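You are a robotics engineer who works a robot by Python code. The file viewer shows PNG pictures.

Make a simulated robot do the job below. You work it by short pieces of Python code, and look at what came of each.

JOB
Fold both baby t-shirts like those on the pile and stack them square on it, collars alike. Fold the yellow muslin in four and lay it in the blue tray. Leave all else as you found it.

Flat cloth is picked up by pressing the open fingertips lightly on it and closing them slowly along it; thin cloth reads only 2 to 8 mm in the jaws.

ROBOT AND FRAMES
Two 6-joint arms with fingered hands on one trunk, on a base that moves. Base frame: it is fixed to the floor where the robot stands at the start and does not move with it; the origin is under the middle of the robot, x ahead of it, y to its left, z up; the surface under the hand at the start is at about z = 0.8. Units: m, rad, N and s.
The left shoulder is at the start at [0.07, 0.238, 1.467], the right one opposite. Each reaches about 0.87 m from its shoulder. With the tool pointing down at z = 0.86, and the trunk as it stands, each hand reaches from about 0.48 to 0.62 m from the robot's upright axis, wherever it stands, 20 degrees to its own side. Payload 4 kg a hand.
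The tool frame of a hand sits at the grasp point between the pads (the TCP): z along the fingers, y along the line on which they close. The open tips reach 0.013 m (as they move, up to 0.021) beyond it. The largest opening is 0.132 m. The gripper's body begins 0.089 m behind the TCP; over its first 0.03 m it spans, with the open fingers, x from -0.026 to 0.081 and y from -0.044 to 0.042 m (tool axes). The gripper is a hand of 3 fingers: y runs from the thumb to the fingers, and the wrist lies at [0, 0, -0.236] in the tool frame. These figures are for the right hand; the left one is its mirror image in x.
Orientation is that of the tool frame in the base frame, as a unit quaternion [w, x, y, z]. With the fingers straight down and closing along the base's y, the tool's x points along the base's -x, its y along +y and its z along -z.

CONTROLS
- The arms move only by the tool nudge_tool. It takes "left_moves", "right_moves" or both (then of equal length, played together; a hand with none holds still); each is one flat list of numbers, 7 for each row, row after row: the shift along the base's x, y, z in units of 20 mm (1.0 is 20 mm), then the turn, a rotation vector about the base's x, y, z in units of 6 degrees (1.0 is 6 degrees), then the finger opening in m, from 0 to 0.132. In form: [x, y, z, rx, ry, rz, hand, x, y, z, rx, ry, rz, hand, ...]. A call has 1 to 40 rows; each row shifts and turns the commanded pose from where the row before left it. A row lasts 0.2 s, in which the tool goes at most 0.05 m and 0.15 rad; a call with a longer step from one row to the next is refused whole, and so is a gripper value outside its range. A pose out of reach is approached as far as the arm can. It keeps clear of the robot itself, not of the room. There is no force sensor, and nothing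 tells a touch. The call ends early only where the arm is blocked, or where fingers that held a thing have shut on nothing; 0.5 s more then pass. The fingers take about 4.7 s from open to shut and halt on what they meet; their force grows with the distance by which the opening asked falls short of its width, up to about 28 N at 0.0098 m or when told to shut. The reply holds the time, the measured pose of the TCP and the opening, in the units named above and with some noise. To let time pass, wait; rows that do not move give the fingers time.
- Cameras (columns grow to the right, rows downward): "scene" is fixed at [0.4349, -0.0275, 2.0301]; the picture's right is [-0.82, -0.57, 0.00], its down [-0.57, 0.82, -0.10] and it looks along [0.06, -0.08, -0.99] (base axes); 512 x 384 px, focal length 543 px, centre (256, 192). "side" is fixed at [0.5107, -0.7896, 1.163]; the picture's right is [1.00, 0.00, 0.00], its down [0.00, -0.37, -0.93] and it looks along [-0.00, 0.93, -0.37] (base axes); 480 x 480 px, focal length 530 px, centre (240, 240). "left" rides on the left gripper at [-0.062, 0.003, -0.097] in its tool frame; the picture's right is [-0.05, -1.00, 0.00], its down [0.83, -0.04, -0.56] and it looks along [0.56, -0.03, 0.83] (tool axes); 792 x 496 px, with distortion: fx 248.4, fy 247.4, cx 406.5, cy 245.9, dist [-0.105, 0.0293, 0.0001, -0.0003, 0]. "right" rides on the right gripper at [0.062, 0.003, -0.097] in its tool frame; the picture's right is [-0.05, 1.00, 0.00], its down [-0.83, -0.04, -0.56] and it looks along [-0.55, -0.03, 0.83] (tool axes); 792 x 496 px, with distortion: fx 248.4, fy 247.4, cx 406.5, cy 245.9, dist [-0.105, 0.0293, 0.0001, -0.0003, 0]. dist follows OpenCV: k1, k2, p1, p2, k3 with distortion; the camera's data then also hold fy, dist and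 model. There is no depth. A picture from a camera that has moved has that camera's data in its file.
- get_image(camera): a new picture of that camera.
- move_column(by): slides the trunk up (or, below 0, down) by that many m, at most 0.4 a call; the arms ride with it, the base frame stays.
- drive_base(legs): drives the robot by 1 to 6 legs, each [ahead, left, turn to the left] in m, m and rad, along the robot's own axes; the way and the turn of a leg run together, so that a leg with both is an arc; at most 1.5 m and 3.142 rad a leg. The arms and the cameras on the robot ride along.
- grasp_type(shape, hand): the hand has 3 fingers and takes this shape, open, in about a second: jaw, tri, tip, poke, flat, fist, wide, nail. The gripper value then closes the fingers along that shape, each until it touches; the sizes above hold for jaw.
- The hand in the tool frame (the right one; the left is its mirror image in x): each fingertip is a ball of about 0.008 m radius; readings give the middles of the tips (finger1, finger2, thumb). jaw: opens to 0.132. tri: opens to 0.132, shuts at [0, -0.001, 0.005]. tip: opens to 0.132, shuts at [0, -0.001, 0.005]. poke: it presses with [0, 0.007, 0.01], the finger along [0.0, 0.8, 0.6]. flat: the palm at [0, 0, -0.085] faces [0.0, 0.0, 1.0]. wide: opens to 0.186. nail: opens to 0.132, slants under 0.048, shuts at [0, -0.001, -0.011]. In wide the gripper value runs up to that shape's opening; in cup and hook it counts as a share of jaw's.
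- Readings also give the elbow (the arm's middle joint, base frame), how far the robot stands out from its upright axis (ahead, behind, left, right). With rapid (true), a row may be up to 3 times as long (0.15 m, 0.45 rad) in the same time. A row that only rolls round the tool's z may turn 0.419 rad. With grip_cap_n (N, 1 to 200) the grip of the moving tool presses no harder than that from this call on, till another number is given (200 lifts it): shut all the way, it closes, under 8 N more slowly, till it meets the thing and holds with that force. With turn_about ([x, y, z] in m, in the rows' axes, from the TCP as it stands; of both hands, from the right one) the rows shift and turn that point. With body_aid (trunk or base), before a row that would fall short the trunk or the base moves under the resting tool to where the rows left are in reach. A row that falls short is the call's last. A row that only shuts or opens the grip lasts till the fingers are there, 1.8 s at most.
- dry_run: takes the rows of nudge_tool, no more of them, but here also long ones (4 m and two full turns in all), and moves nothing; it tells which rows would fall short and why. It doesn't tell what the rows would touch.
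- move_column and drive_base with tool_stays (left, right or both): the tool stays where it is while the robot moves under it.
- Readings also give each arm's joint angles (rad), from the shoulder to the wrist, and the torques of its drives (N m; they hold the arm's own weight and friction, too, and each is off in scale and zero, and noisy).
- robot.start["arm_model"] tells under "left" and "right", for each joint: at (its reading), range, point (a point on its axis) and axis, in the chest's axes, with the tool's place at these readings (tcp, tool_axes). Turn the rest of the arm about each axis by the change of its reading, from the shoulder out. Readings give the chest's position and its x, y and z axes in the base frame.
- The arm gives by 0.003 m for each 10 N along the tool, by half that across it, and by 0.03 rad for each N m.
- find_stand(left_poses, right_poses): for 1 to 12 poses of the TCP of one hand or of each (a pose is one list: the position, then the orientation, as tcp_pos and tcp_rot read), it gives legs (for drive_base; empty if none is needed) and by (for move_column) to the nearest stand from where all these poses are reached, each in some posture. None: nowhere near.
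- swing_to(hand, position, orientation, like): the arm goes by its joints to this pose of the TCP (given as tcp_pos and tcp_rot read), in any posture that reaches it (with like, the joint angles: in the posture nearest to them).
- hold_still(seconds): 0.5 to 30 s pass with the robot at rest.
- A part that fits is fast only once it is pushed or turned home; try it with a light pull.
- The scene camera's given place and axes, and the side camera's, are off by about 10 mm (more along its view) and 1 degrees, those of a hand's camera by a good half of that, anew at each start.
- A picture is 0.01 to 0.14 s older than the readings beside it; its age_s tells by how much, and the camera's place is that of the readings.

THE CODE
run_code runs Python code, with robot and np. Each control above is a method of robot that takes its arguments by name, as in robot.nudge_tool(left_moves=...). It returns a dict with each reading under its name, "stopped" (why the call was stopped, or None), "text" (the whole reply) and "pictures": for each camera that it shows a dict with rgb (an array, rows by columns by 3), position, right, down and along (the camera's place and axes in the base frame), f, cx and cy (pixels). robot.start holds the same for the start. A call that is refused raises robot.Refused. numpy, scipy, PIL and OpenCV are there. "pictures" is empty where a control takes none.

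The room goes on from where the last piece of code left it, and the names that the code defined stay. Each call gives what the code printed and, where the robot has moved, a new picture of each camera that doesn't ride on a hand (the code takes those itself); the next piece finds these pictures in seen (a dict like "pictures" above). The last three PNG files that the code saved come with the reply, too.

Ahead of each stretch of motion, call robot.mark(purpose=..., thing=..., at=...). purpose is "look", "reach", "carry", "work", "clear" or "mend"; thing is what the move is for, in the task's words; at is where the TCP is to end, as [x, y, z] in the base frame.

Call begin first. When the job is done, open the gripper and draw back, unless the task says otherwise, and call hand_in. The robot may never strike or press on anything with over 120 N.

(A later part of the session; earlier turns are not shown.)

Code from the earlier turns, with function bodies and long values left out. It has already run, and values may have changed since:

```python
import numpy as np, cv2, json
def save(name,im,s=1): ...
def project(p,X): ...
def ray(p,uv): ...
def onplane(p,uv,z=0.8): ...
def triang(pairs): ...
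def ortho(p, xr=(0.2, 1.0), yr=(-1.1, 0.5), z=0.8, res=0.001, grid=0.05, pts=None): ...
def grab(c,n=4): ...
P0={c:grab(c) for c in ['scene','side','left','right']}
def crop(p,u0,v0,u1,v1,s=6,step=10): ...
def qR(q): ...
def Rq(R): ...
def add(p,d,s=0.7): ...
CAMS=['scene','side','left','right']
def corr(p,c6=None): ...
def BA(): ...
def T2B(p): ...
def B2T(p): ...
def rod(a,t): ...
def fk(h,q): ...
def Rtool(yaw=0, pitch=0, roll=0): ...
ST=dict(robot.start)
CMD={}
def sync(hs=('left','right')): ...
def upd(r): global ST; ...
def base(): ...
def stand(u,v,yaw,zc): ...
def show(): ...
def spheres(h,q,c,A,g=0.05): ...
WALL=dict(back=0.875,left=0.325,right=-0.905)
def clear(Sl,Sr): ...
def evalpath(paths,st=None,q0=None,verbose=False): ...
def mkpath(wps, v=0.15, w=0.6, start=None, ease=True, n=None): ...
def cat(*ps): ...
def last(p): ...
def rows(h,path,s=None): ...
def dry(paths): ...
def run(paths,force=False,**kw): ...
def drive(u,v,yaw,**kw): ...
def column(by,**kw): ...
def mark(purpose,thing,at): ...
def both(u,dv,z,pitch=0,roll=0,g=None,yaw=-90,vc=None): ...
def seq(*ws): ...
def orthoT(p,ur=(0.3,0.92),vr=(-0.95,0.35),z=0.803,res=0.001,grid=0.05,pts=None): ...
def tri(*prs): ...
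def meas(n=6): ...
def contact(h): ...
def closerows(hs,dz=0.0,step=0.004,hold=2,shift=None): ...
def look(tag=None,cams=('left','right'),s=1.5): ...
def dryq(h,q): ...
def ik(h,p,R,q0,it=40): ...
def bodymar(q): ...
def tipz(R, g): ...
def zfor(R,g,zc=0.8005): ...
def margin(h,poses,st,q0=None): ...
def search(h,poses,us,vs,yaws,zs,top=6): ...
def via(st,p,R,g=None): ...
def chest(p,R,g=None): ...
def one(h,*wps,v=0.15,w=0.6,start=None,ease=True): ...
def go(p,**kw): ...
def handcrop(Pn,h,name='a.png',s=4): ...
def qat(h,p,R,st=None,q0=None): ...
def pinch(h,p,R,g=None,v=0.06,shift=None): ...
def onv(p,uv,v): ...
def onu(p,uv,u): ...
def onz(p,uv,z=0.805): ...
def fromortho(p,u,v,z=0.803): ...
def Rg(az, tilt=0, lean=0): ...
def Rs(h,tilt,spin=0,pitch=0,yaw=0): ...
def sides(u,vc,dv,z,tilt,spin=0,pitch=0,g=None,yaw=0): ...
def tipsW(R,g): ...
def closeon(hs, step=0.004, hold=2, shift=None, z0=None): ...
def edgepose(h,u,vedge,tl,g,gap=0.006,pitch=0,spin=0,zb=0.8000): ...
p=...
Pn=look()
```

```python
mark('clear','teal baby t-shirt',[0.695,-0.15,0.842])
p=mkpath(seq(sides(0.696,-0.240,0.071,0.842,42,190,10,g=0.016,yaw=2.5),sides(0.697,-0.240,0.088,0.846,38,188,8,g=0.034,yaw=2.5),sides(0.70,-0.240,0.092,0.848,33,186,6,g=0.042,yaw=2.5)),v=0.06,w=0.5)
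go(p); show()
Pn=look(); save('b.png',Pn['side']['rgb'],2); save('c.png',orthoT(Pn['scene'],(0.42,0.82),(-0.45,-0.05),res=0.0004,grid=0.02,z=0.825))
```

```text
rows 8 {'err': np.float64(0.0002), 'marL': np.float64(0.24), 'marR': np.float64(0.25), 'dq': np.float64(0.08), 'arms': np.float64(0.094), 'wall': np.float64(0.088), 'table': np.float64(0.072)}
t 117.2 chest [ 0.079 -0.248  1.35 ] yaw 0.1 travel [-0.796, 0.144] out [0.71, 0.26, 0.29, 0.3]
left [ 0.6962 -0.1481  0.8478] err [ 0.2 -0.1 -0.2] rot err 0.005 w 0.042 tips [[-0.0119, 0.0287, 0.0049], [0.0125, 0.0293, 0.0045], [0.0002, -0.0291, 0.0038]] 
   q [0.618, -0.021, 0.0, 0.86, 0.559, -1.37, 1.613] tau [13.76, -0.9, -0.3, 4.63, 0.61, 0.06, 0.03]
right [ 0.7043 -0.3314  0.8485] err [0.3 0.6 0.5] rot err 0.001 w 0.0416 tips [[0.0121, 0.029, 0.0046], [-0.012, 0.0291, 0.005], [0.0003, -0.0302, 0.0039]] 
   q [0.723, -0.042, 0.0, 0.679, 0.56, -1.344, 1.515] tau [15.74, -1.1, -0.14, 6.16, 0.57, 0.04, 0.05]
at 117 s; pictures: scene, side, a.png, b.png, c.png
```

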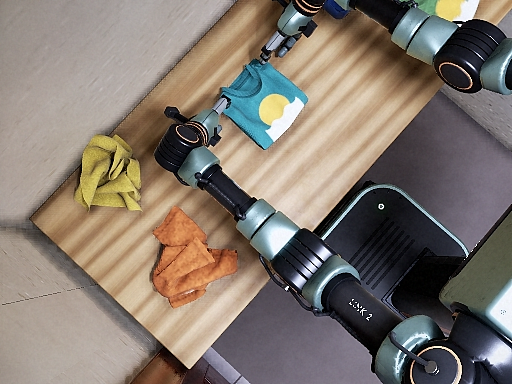

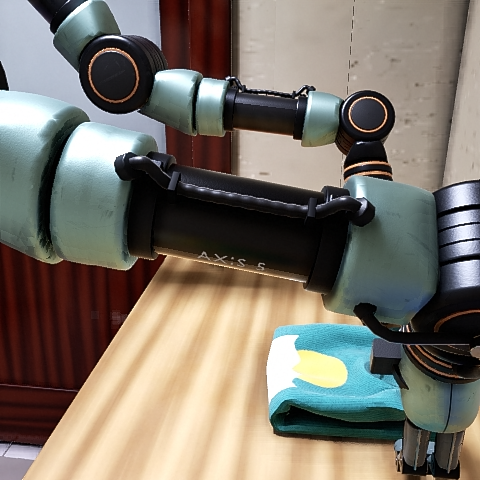

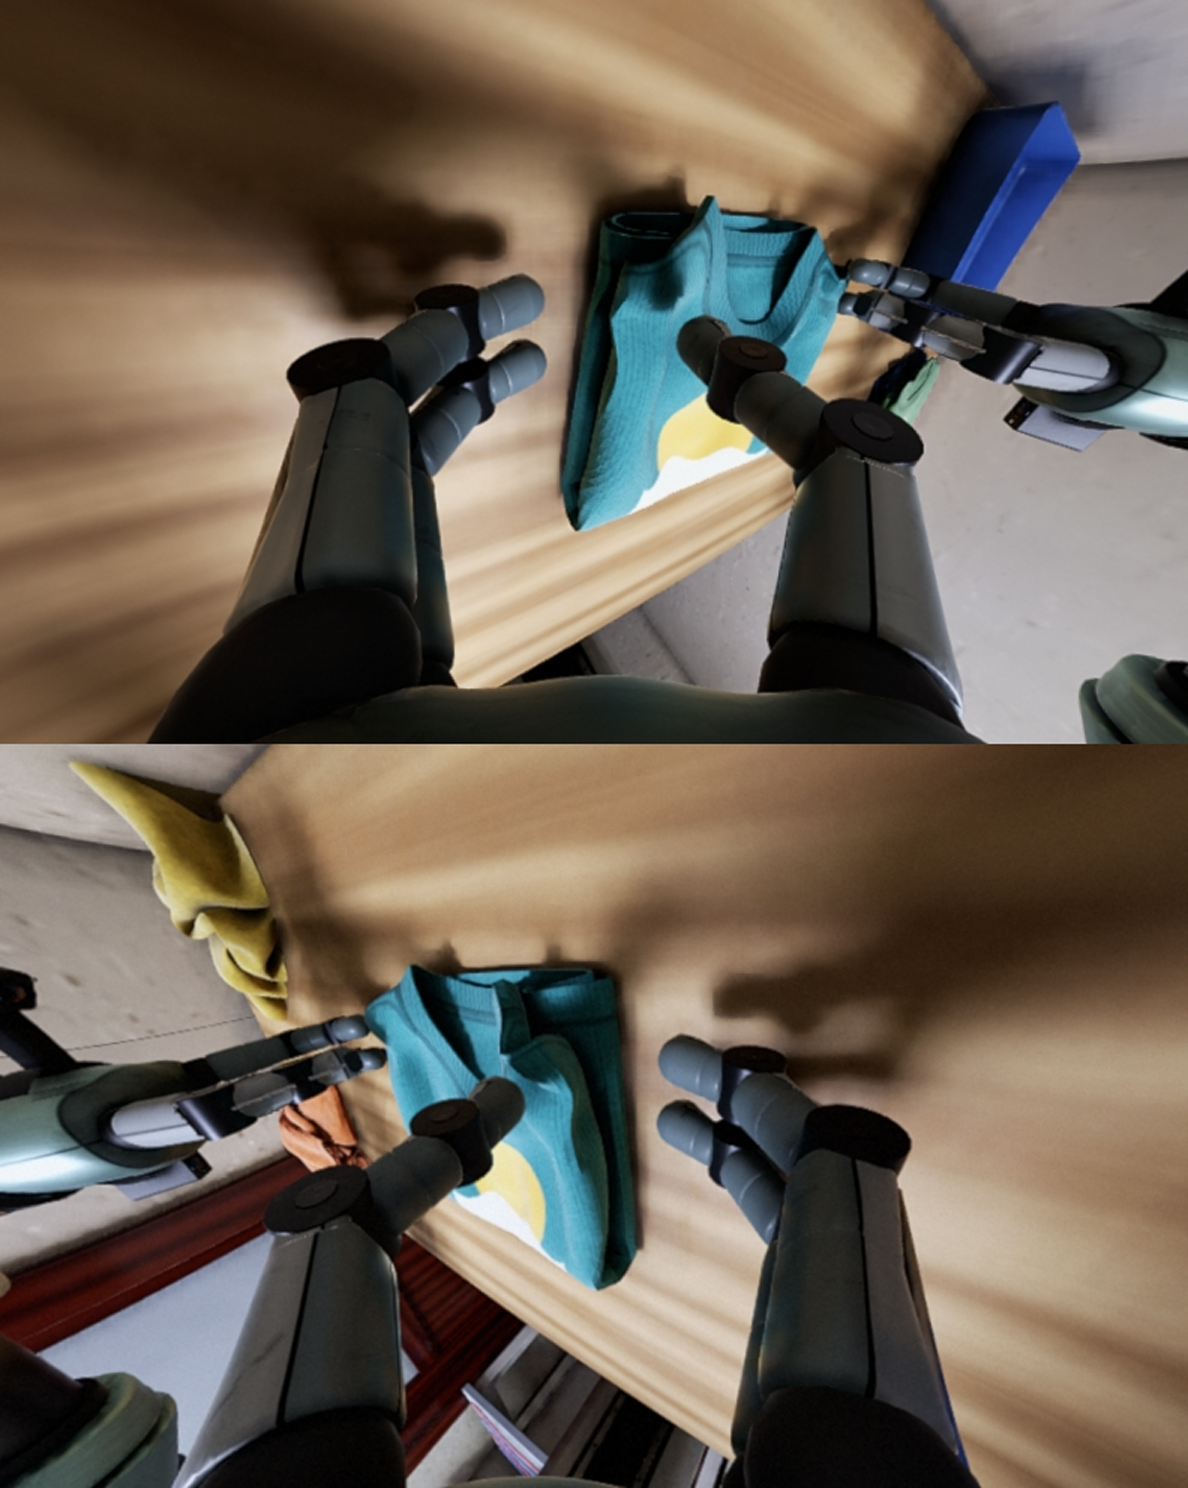

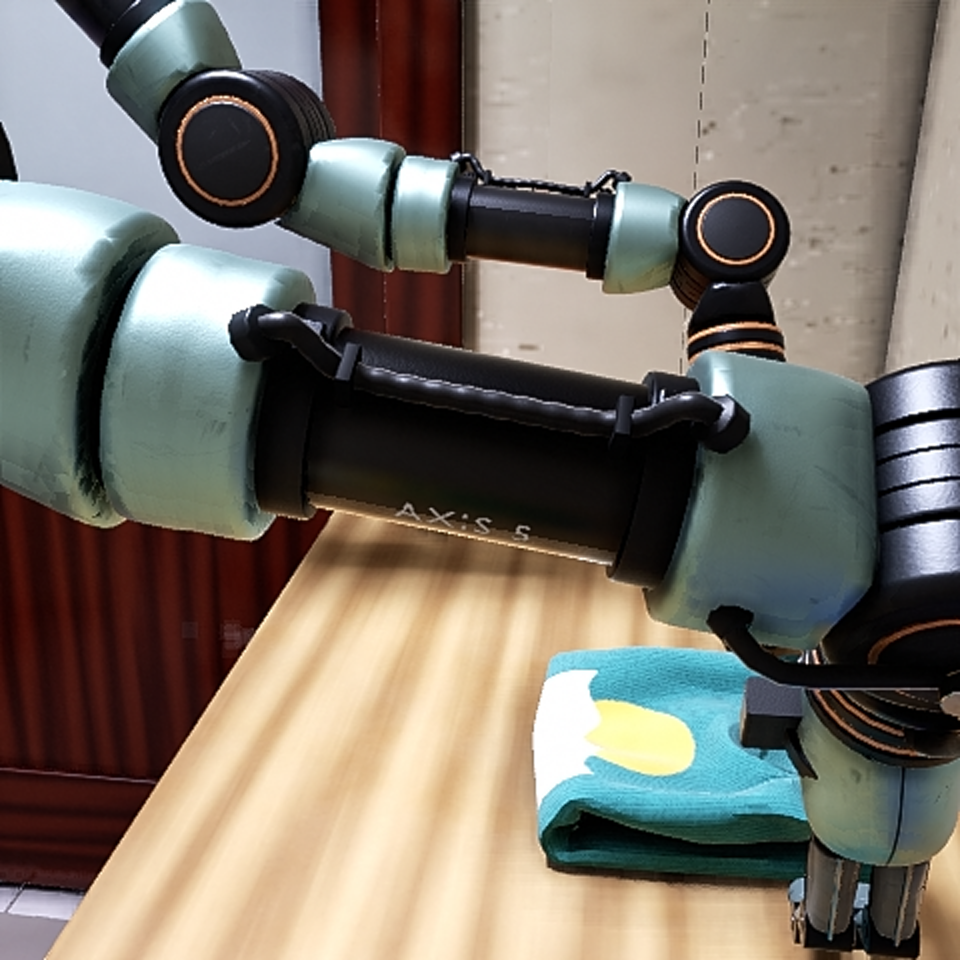

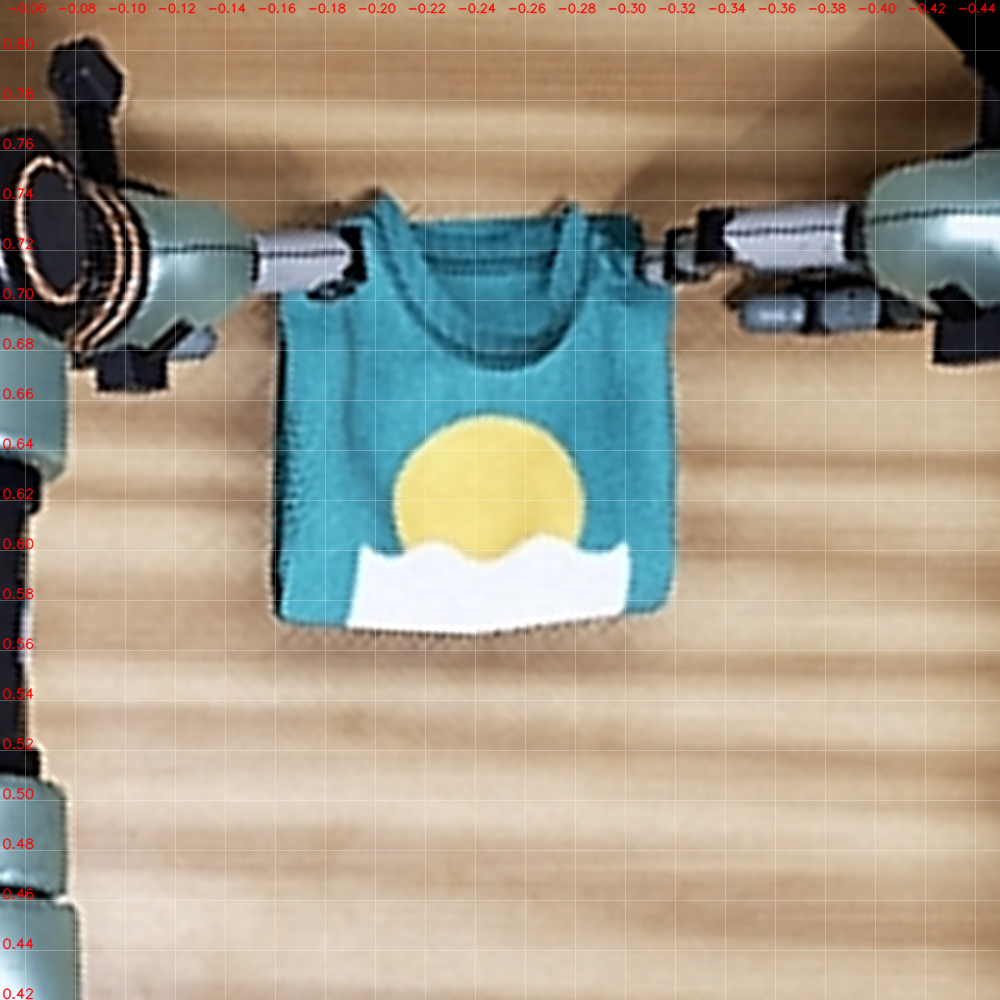

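```python
print([onz(Pn['left'],uv,0.806) for uv in [(398,150),(388,200),(380,270)]],[onz(Pn['right'],uv,0.806) for uv in [(408,160),(416,220),(423,300)]])
w={'left':edgepose('left',0.660,-0.162,28,0.042,gap=0.008,spin=180,zb=0.8003),'right':edgepose('right',0.663,-0.316,28,0.042,gap=0.008,spin=180,zb=0.8003)}
w0={h:(w[h][0]+[0.005,0.010*(1 if h=='left' else -1),0.008],Rs(h,29,181,1),0.042) for h in w}
print({h:np.round(w[h][0],4) for h in w})
mark('reach','teal baby t-shirt',w['left'][0])
go(mkpath(seq(w0,w),v=0.07)); show()
Pa={c:grab(c,2) for c in ['left','right']}
go(closeon(['left','right'],shift={'left':(0,-0.003,0),'right':(0,0.003,0)})); show()
Pn={c:grab(c,2) for c in CAMS}
save('a.png',np.vstack([np.hstack([crop(Q[h],260,90,560,340,3,20) for h in('left','right')]) for Q in(Pa,Pn)]))
save('c.png',orthoT(Pn['scene'],(0.42,0.82),(-0.45,-0.05),res=0.0004,grid=0.02,z=0.825))
```

```text
[array([ 0.725 , -0.1655,  0.806 ]), array([ 0.6951, -0.1626,  0.806 ]), array([ 0.6438, -0.1621,  0.806 ])] [array([ 0.7328, -0.314 ,  0.806 ]), array([ 0.696, -0.317,  0.806]), array([ 0.6306, -0.3193,  0.806 ])]
{'left': array([ 0.66  , -0.1773,  0.8263]), 'right': array([ 0.663 , -0.3007,  0.8263])}
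rows 6 {'err': np.float64(0.0002), 'marL': np.float64(0.15), 'marR': np.float64(0.13), 'dq': np.float64(0.08), 'arms': np.float64(0.05), 'wall': np.float64(0.094), 'table': np.float64(0.07)}
t 118.9 chest [ 0.079 -0.248  1.35 ] yaw 0.1 travel [-0.796, 0.144] out [0.67, 0.26, 0.3, 0.3]
left [ 0.6597 -0.1771  0.8264] err [-0.3  0.2  0.1] rot err 0.001 w 0.042 tips [[-0.0119, 0.0287, 0.0049], [0.0125, 0.0293, 0.0045], [0.0002, -0.0291, 0.0038]] 
   q [0.592, -0.103, 0.0, 0.864, 0.403, -1.436, 1.576] tau [14.05, -2.71, -0.4, 4.45, 0.4, -0.02, 0.06]
right [ 0.6628 -0.3002  0.8266] err [-0.2  0.6  0.3] rot err 0.005 w 0.0418 tips [[0.0121, 0.029, 0.0046], [-0.012, 0.0291, 0.005], [0.0003, -0.0302, 0.0039]] 
   q [0.606, -0.134, 0.0, 0.834, 0.379, -1.408, 1.593] tau [14.45, -2.29, -0.35, 6.27, 0.55, -0.03, 0.06]
rows 13 {'err': np.float64(0.0002), 'marL': np.float64(0.15), 'marR': np.float64(0.13), 'dq': np.float64(0.01), 'arms': np.float64(0.053), 'wall': np.float64(0.122), 'table': np.float64(0.06)}
t 122.7 chest [ 0.079 -0.249  1.35 ] yaw 0.1 travel [-0.796, 0.144] out [0.67, 0.26, 0.3, 0.3]
left [ 0.6602 -0.1802  0.8176] err [0.2 0.1 1.1] rot err 0.002 w 0.0084 tips [[-0.0119, 0.0089, 0.0036], [0.0121, 0.009, 0.0041], [0.0001, -0.01, 0.0025]] 
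   q [0.607, -0.106, 0.0, 0.806, 0.405, -1.398, 1.562] tau [13.15, -1.37, -0.05, 3.78, 0.17, -0.12, 0.04]
right [ 0.6625 -0.2969  0.8176] err [-0.5  0.8  1.1] rot err 0.007 w 0.009 tips [[0.0121, 0.0097, 0.0032], [-0.0119, 0.0095, 0.0042], [0.0, -0.0091, 0.002]] 
   q [0.62, -0.138, 0.0, 0.778, 0.38, -1.37, 1.581] tau [13.77, -2.08, -0.27, 4.87, 0.19, -0.08, 0.04]
at 123 s; pictures: scene, side, a.png, c.png
```

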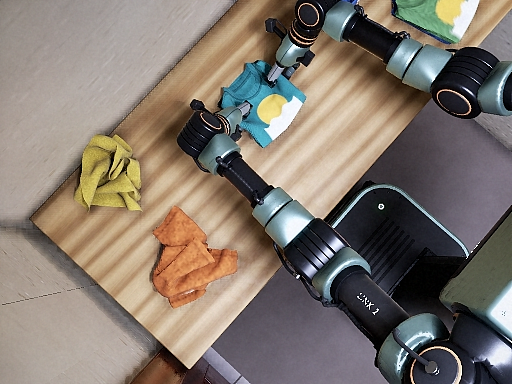

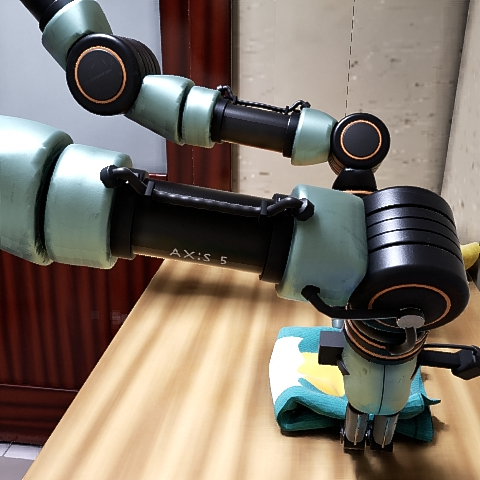

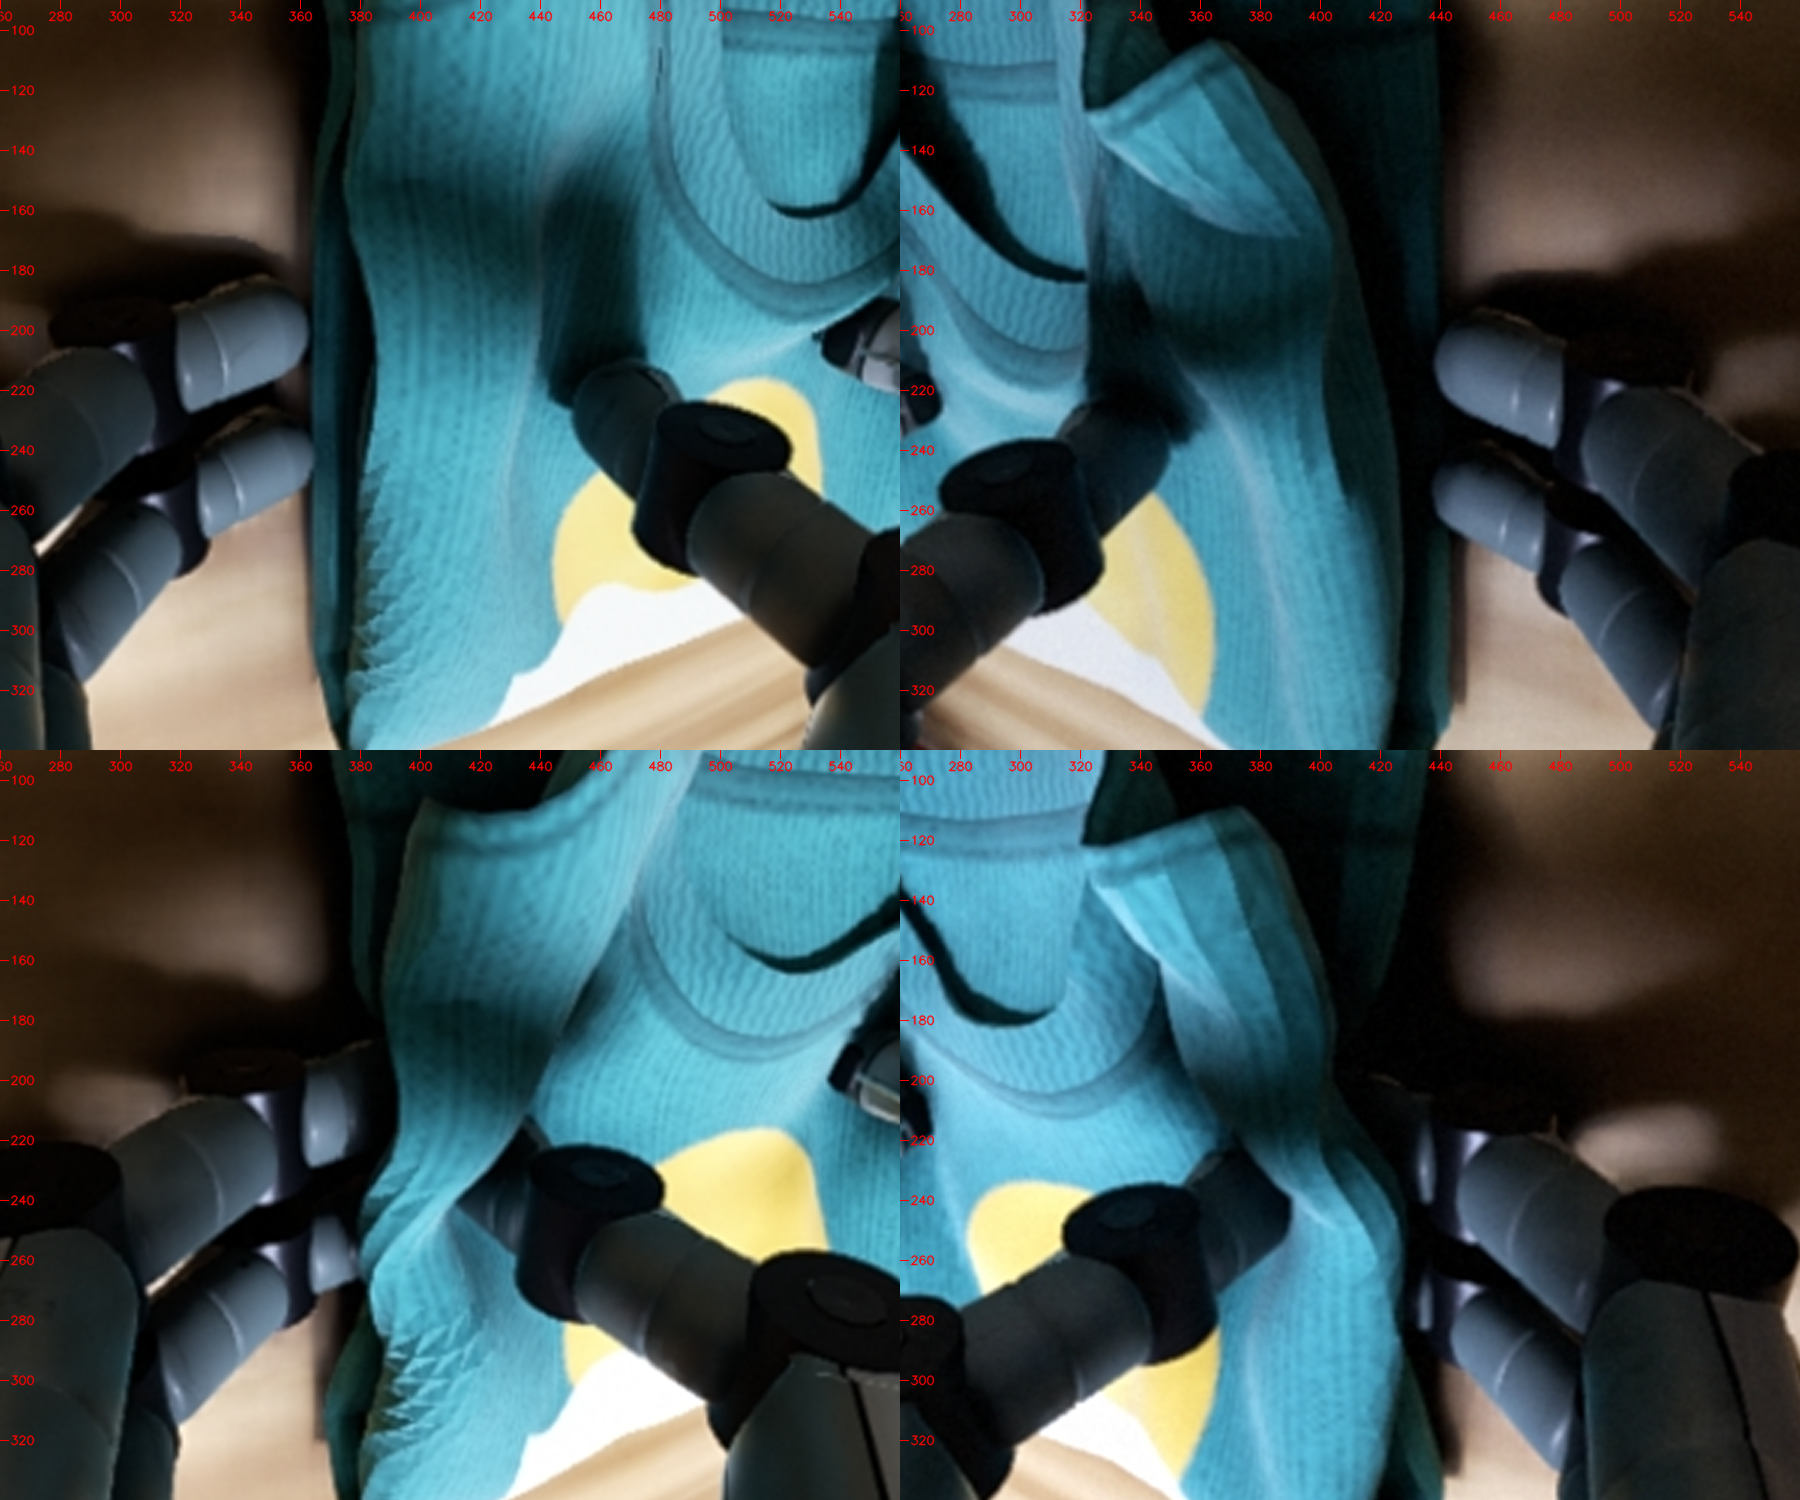

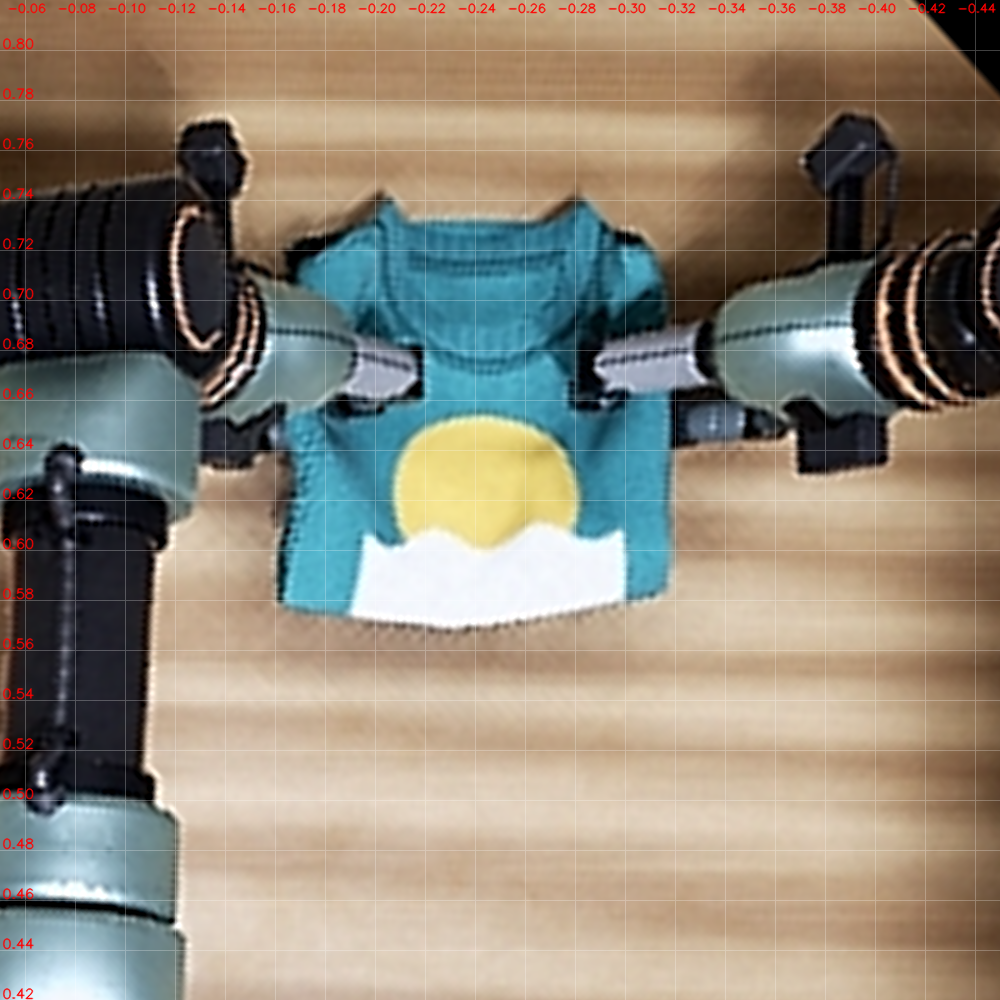

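```python
print('right wall foot',[onz(P0['scene'],uv,0) for uv in [(445,93),(505,147)]],onz(P0['left'],(548,300),0))
mark('carry','teal baby t-shirt',[0.497,-0.62,0.865])
p=mkpath(seq({h:(CMD[h][0]+[0,0.004*s,0.05],Rs(h,34,180,0),None) for h,s in(('left',1),('right',-1))}),v=0.06)
go(p); show()
Pn=look(); save('b.png',Pn['side']['rgb'],2); save('c.png',orthoT(Pn['scene'],(0.42,0.82),(-0.45,-0.05),res=0.0004,grid=0.02,z=0.865))
```

```text
right wall foot [array([ 0.294 , -0.9201,  0.    ]), array([-0.0117, -0.9113,  0.    ])] [-0.475  -0.9088  0.    ]
rows 6 {'err': np.float64(0.0001), 'marL': np.float64(0.15), 'marR': np.float64(0.13), 'dq': np.float64(0.05), 'arms': np.float64(0.082), 'wall': np.float64(0.122), 'table': np.float64(0.064)}
t 124.4 chest [ 0.079 -0.248  1.35 ] yaw 0.1 travel [-0.796, 0.144] out [0.67, 0.26, 0.3, 0.3]
left [ 0.6603 -0.1768  0.8667] err [ 0.3 -0.6  0.2] rot err 0.006 w 0.0084 tips [[-0.0119, 0.0089, 0.0036], [0.0121, 0.009, 0.0041], [0.0001, -0.01, 0.0025]] 
   q [0.571, -0.07, 0.0, 0.991, 0.531, -1.543, 1.595] tau [14.14, 0.33, -0.41, 4.15, 0.4, -0.01, 0.0]
right [ 0.6617 -0.3009  0.8661] err [-1.3  0.8 -0.4] rot err 0.007 w 0.009 tips [[0.0121, 0.0097, 0.0032], [-0.0119, 0.0095, 0.0042], [0.0, -0.0091, 0.002]] 
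   q [0.576, -0.101, 0.0, 0.976, 0.503, -1.524, 1.614] tau [15.89, -1.52, -0.46, 5.95, 0.32, 0.08, 0.0]
at 128 s; pictures: scene, side, a.png, b.png, c.png
```

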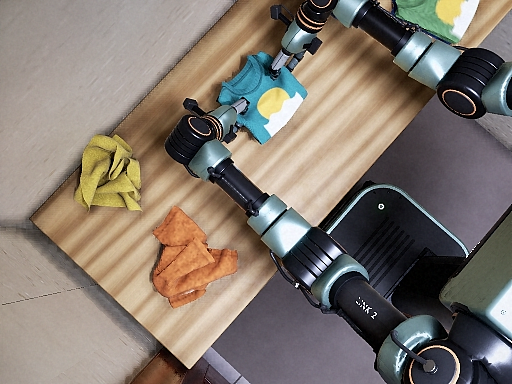

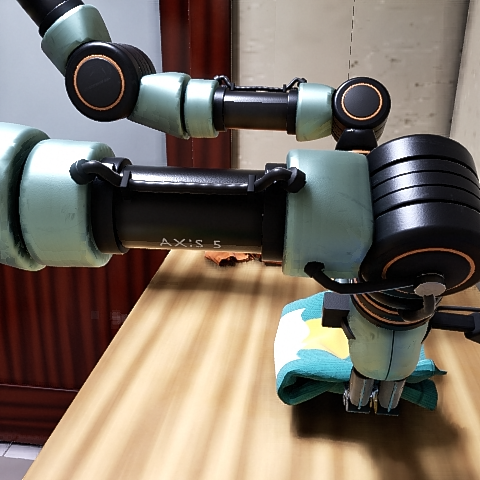

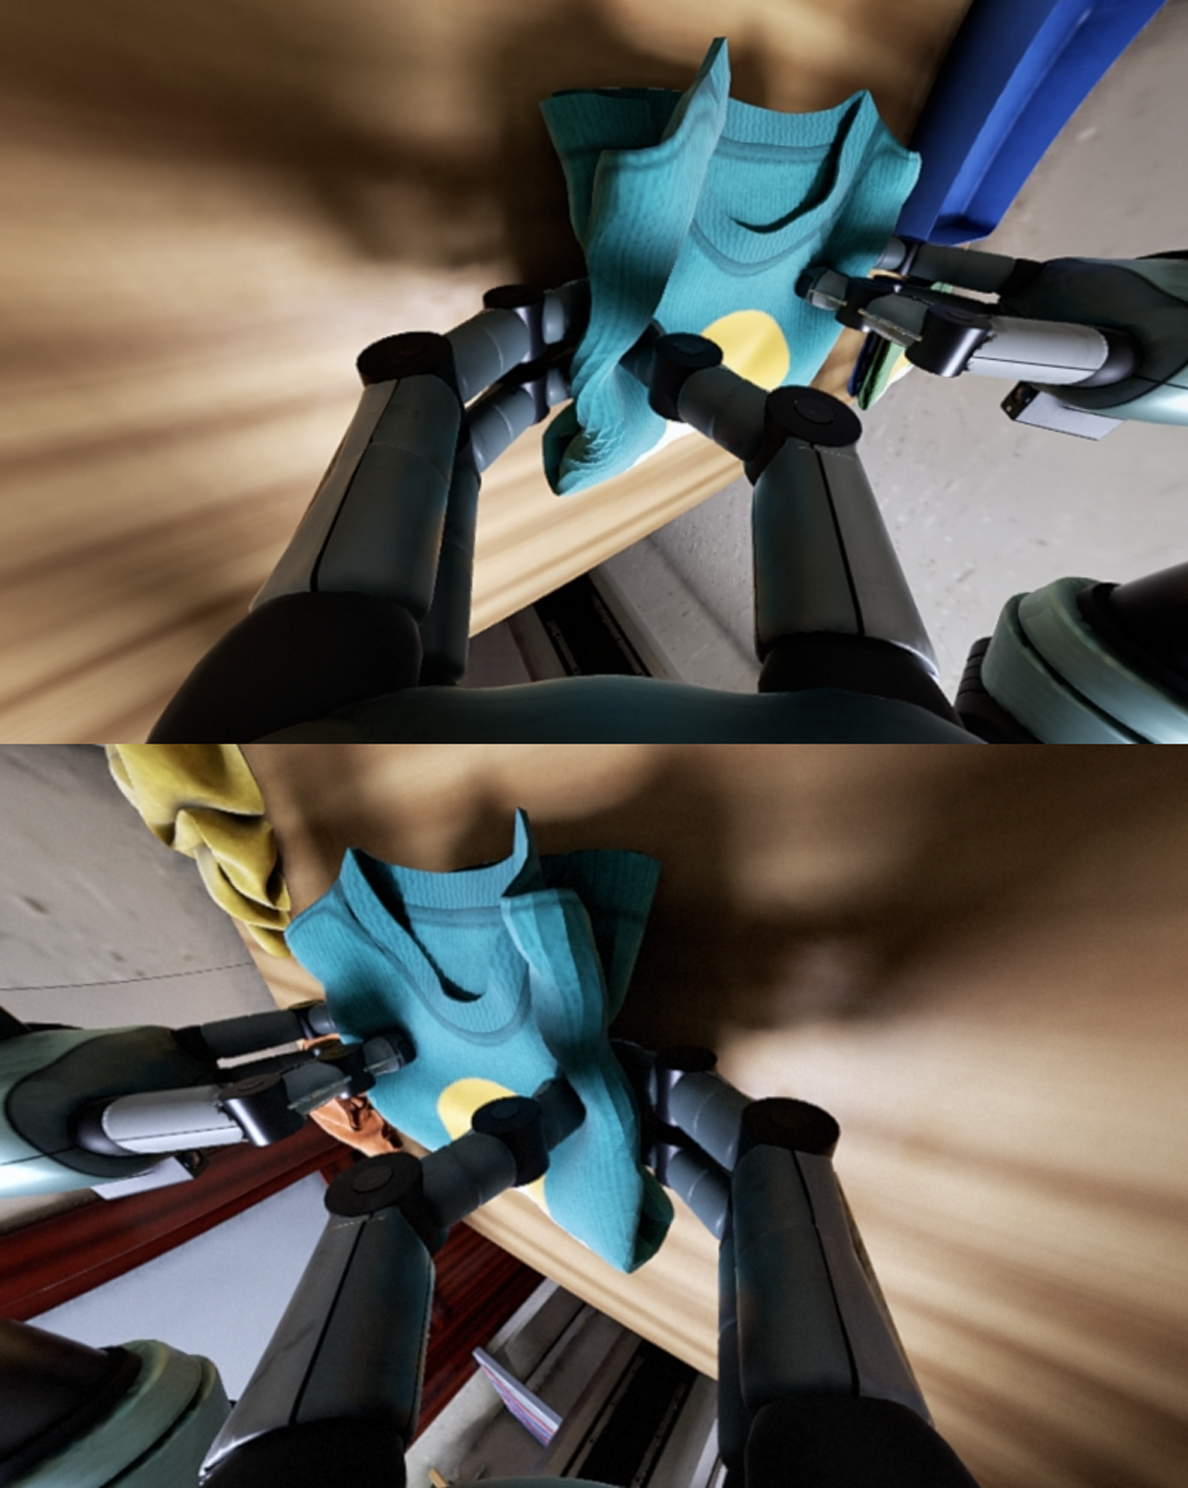

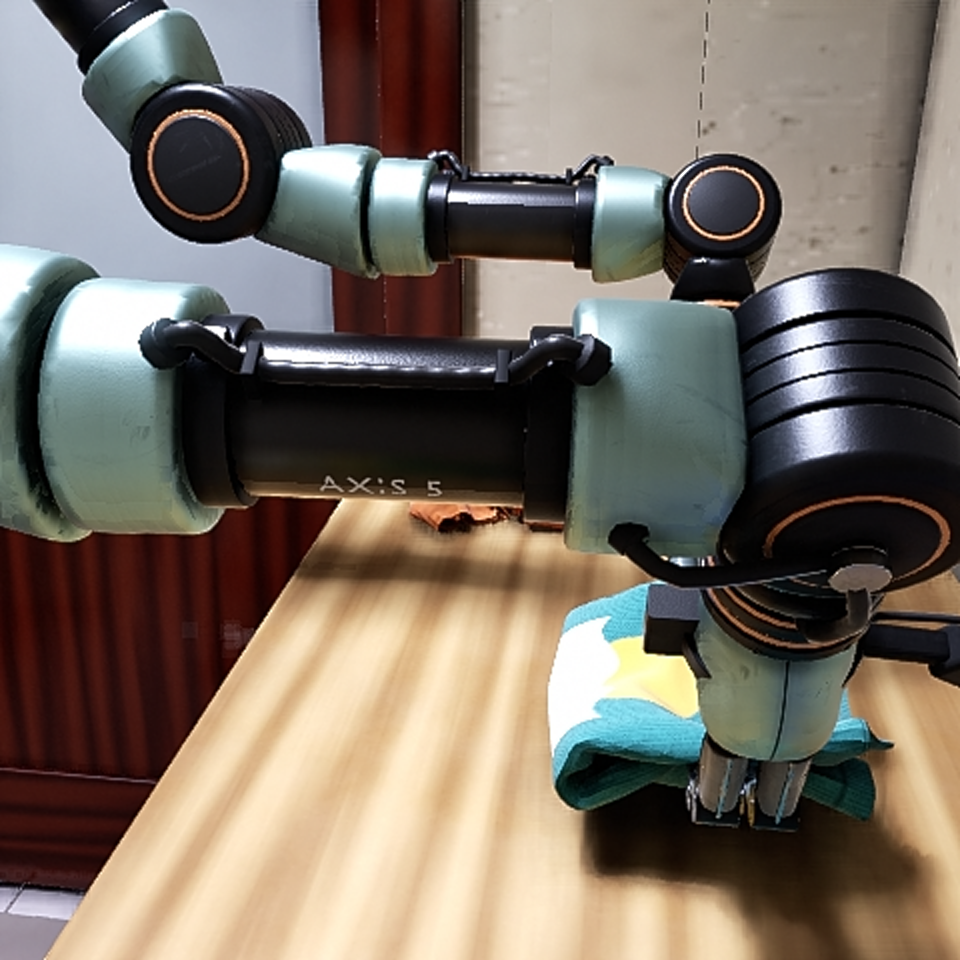

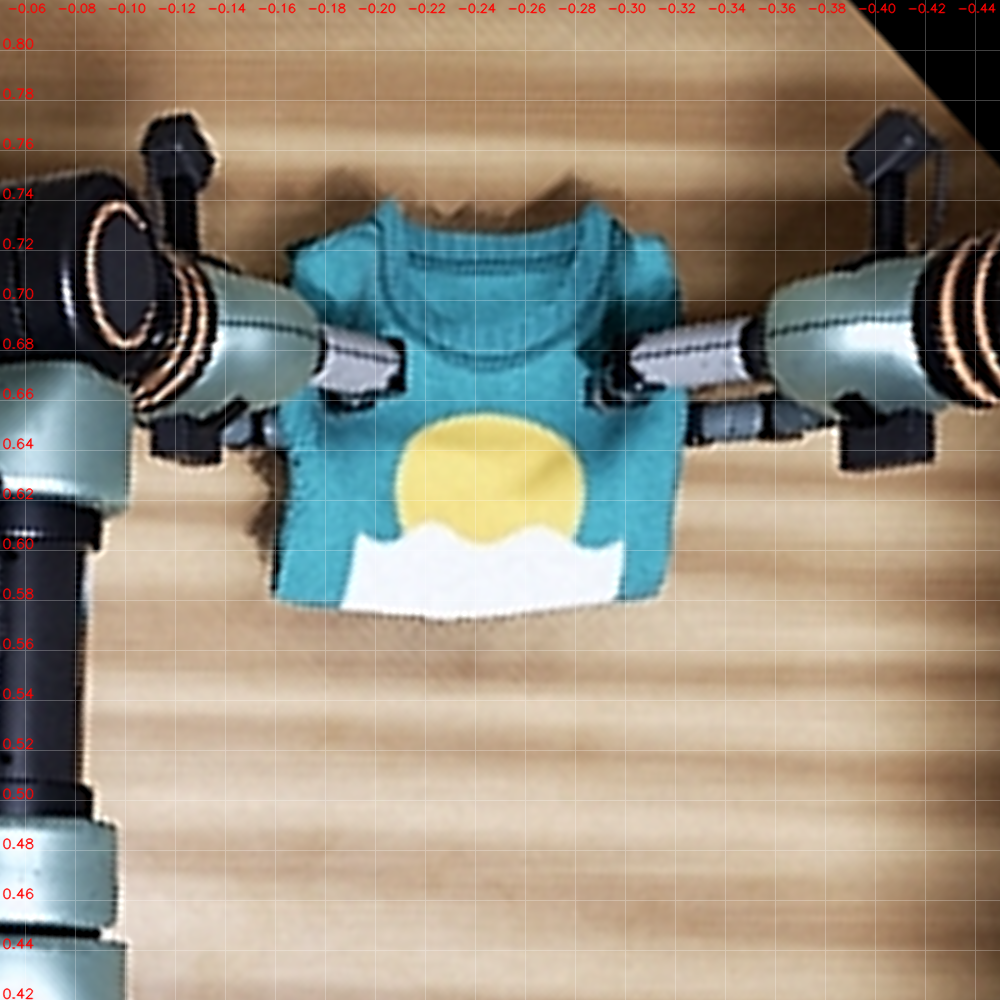

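```python
WALL['right']=-0.91
def place(z,tl,tr,dv=0.062,g=None,c=(0.5105,-0.6797),yaw=12.3,pitch=0):
    w=sides(c[0],c[1],dv,z,0,yaw=yaw,g=g)
    return {'left':(w['left'][0],Rs('left',tl,180,pitch,yaw),g),'right':(w['right'][0],Rs('right',tr,180,pitch,yaw),g)}
q1={h:np.array(ST[h+'_joint angles']) for h in('left','right')}
res=[]
for ub in [-0.06,-0.02,0.02]:
  for vb in [-0.55,-0.58]:
    for yaw in [0,-8,-16]:
      for zc in [1.35,1.40]:
        for tl in [34,42]:
            ev,q=evalpath(seq(place(0.92,tl,18,g=0),place(0.856,tl,18,g=0),place(0.865,tl,18,dv=0.07,g=0.03)),stand(ub,vb,yaw,zc),q1)
            res.append((float(min(ev['marL'],ev['marR']))-20*float(ev['err']),ub,vb,yaw,zc,tl,{k:float(v) for k,v in ev.items()}))
res.sort(key=lambda r:-r[0])
for r_ in [r for r in res if r[5]==34][:6]+[r for r in res if r[5]==42][:8]: print(r_)
```

```text
(-0.044, -0.02, -0.58, -16, 1.35, 34, {'err': 0.0002, 'marL': 0.03, 'marR': -0.04, 'dq': 0.26, 'arms': 0.076, 'wall': 0.021, 'table': 0.095})
(-0.054000000000000006, -0.06, -0.58, -8, 1.35, 34, {'err': 0.0002, 'marL': -0.05, 'marR': 0.12, 'dq': 0.28, 'arms': 0.076, 'wall': 0.021, 'table': 0.095})
(-0.062, -0.02, -0.55, -16, 1.35, 34, {'err': 0.0001, 'marL': -0.06, 'marR': 0.01, 'dq': 0.26, 'arms': 0.076, 'wall': 0.022, 'table': 0.095})
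(-0.094, 0.02, -0.58, -16, 1.4, 34, {'err': 0.0002, 'marL': -0.06, 'marR': -0.09, 'dq': 0.27, 'arms': 0.076, 'wall': 0.022, 'table': 0.095})
(-0.096, -0.02, -0.58, -16, 1.4, 34, {'err': 0.0038, 'marL': 0.03, 'marR': -0.02, 'dq': 0.5, 'arms': 0.076, 'wall': 0.021, 'table': 0.095})
(-0.114, -0.06, -0.55, -8, 1.35, 34, {'err': 0.0002, 'marL': -0.11, 'marR': 0.18, 'dq': 0.28, 'arms': 0.076, 'wall': 0.021, 'table': 0.095})
(0.006, -0.06, -0.58, -8, 1.35, 42, {'err': 0.0002, 'marL': 0.01, 'marR': 0.12, 'dq': 0.28, 'arms': 0.077, 'wall': 0.021, 'table': 0.087})
(-0.002, -0.02, -0.55, -16, 1.35, 42, {'err': 0.0001, 'marL': 0.0, 'marR': 0.01, 'dq': 0.26, 'arms': 0.077, 'wall': 0.022, 'table': 0.087})
(-0.044, -0.02, -0.58, -16, 1.35, 42, {'err': 0.0002, 'marL': 0.09, 'marR': -0.04, 'dq': 0.26, 'arms': 0.077, 'wall': 0.021, 'table': 0.087})
(-0.062, -0.02, -0.58, -8, 1.4, 42, {'err': 0.0001, 'marL': -0.06, 'marR': 0.08, 'dq': 0.28, 'arms': 0.077, 'wall': 0.021, 'table': 0.087})
(-0.064, -0.06, -0.55, -8, 1.35, 42, {'err': 0.0002, 'marL': -0.06, 'marR': 0.18, 'dq': 0.28, 'arms': 0.077, 'wall': 0.021, 'table': 0.087})
(-0.06400000000000002, -0.02, -0.55, -16, 1.4, 42, {'err': 0.0037, 'marL': 0.01, 'marR': 0.04, 'dq': 0.5, 'arms': 0.077, 'wall': 0.022, 'table': 0.087})
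(-0.07400000000000001, -0.02, -0.58, -8, 1.35, 42, {'err': 0.0002, 'marL': -0.07, 'marR': 0.07, 'dq': 0.19, 'arms': 0.077, 'wall': 0.021, 'table': 0.087})
(-0.084, 0.02, -0.55, -16, 1.4, 42, {'err': 0.0002, 'marL': -0.08, 'marR': -0.03, 'dq': 0.27, 'arms': 0.077, 'wall': 0.022, 'table': 0.087})
at 128 s; pictures: none, as the robot has not moved
```

```python
stP=stand(-0.055,-0.568,-11,1.35)
w=place(0.925,40,20,c=(0.507,-0.66))
print(evalpath(seq(w,place(0.856,40,18,g=0)),stP,q1)[0] if False else '')
w2={h:via(stP,*w[h]) for h in w}
p=mkpath(seq(w2),v=0.1,w=0.4); print({h:np.round(w2[h][0],3) for h in w2})
go(p); drive(-0.055,-0.568,-11); show()
Pn=look(); save('c.png',orthoT(Pn['scene'],(0.35,0.7),(-0.85,-0.5),res=0.0004,grid=0.02,z=0.92))
```

```text
{'left': array([ 0.619, -0.174,  0.924]), 'right': array([ 0.668, -0.287,  0.924])}
rows 7 {'err': np.float64(0.0002), 'marL': np.float64(0.06), 'marR': np.float64(0.07), 'dq': np.float64(0.13), 'arms': np.float64(0.086), 'wall': np.float64(0.108), 'table': np.float64(0.109)}
t 133.9 chest [-0.05 -0.56  1.35] yaw -10.8 travel [-0.796, 0.144] out [0.7, 0.26, 0.3, 0.3]
left [ 0.4942 -0.5901  0.9228] err [0. 0. 0.] rot err 0.000 w 0.0082 tips [[-0.0124, 0.0087, 0.0044], [0.0127, 0.0078, 0.0042], [0.0002, -0.0075, 0.0016]] 
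   q [0.229, -0.075, 0.0, 1.63, 0.557, -1.55, 2.058] tau [9.52, -2.01, 0.01, 4.89, 0.38, -0.02, 0.02]
right [ 0.5207 -0.7095  0.9233] err [0. 0. 0.] rot err 0.000 w 0.0076 tips [[0.0117, 0.006, 0.0035], [-0.012, 0.008, 0.0037], [0.0, -0.0071, 0.0011]] 
   q [0.773, -0.232, 0.0, 0.878, 0.176, -1.745, 1.358] tau [16.43, -1.35, -0.26, 6.18, -0.26, -0.06, 0.08]
at 135 s; pictures: scene, side, a.png, c.png
```

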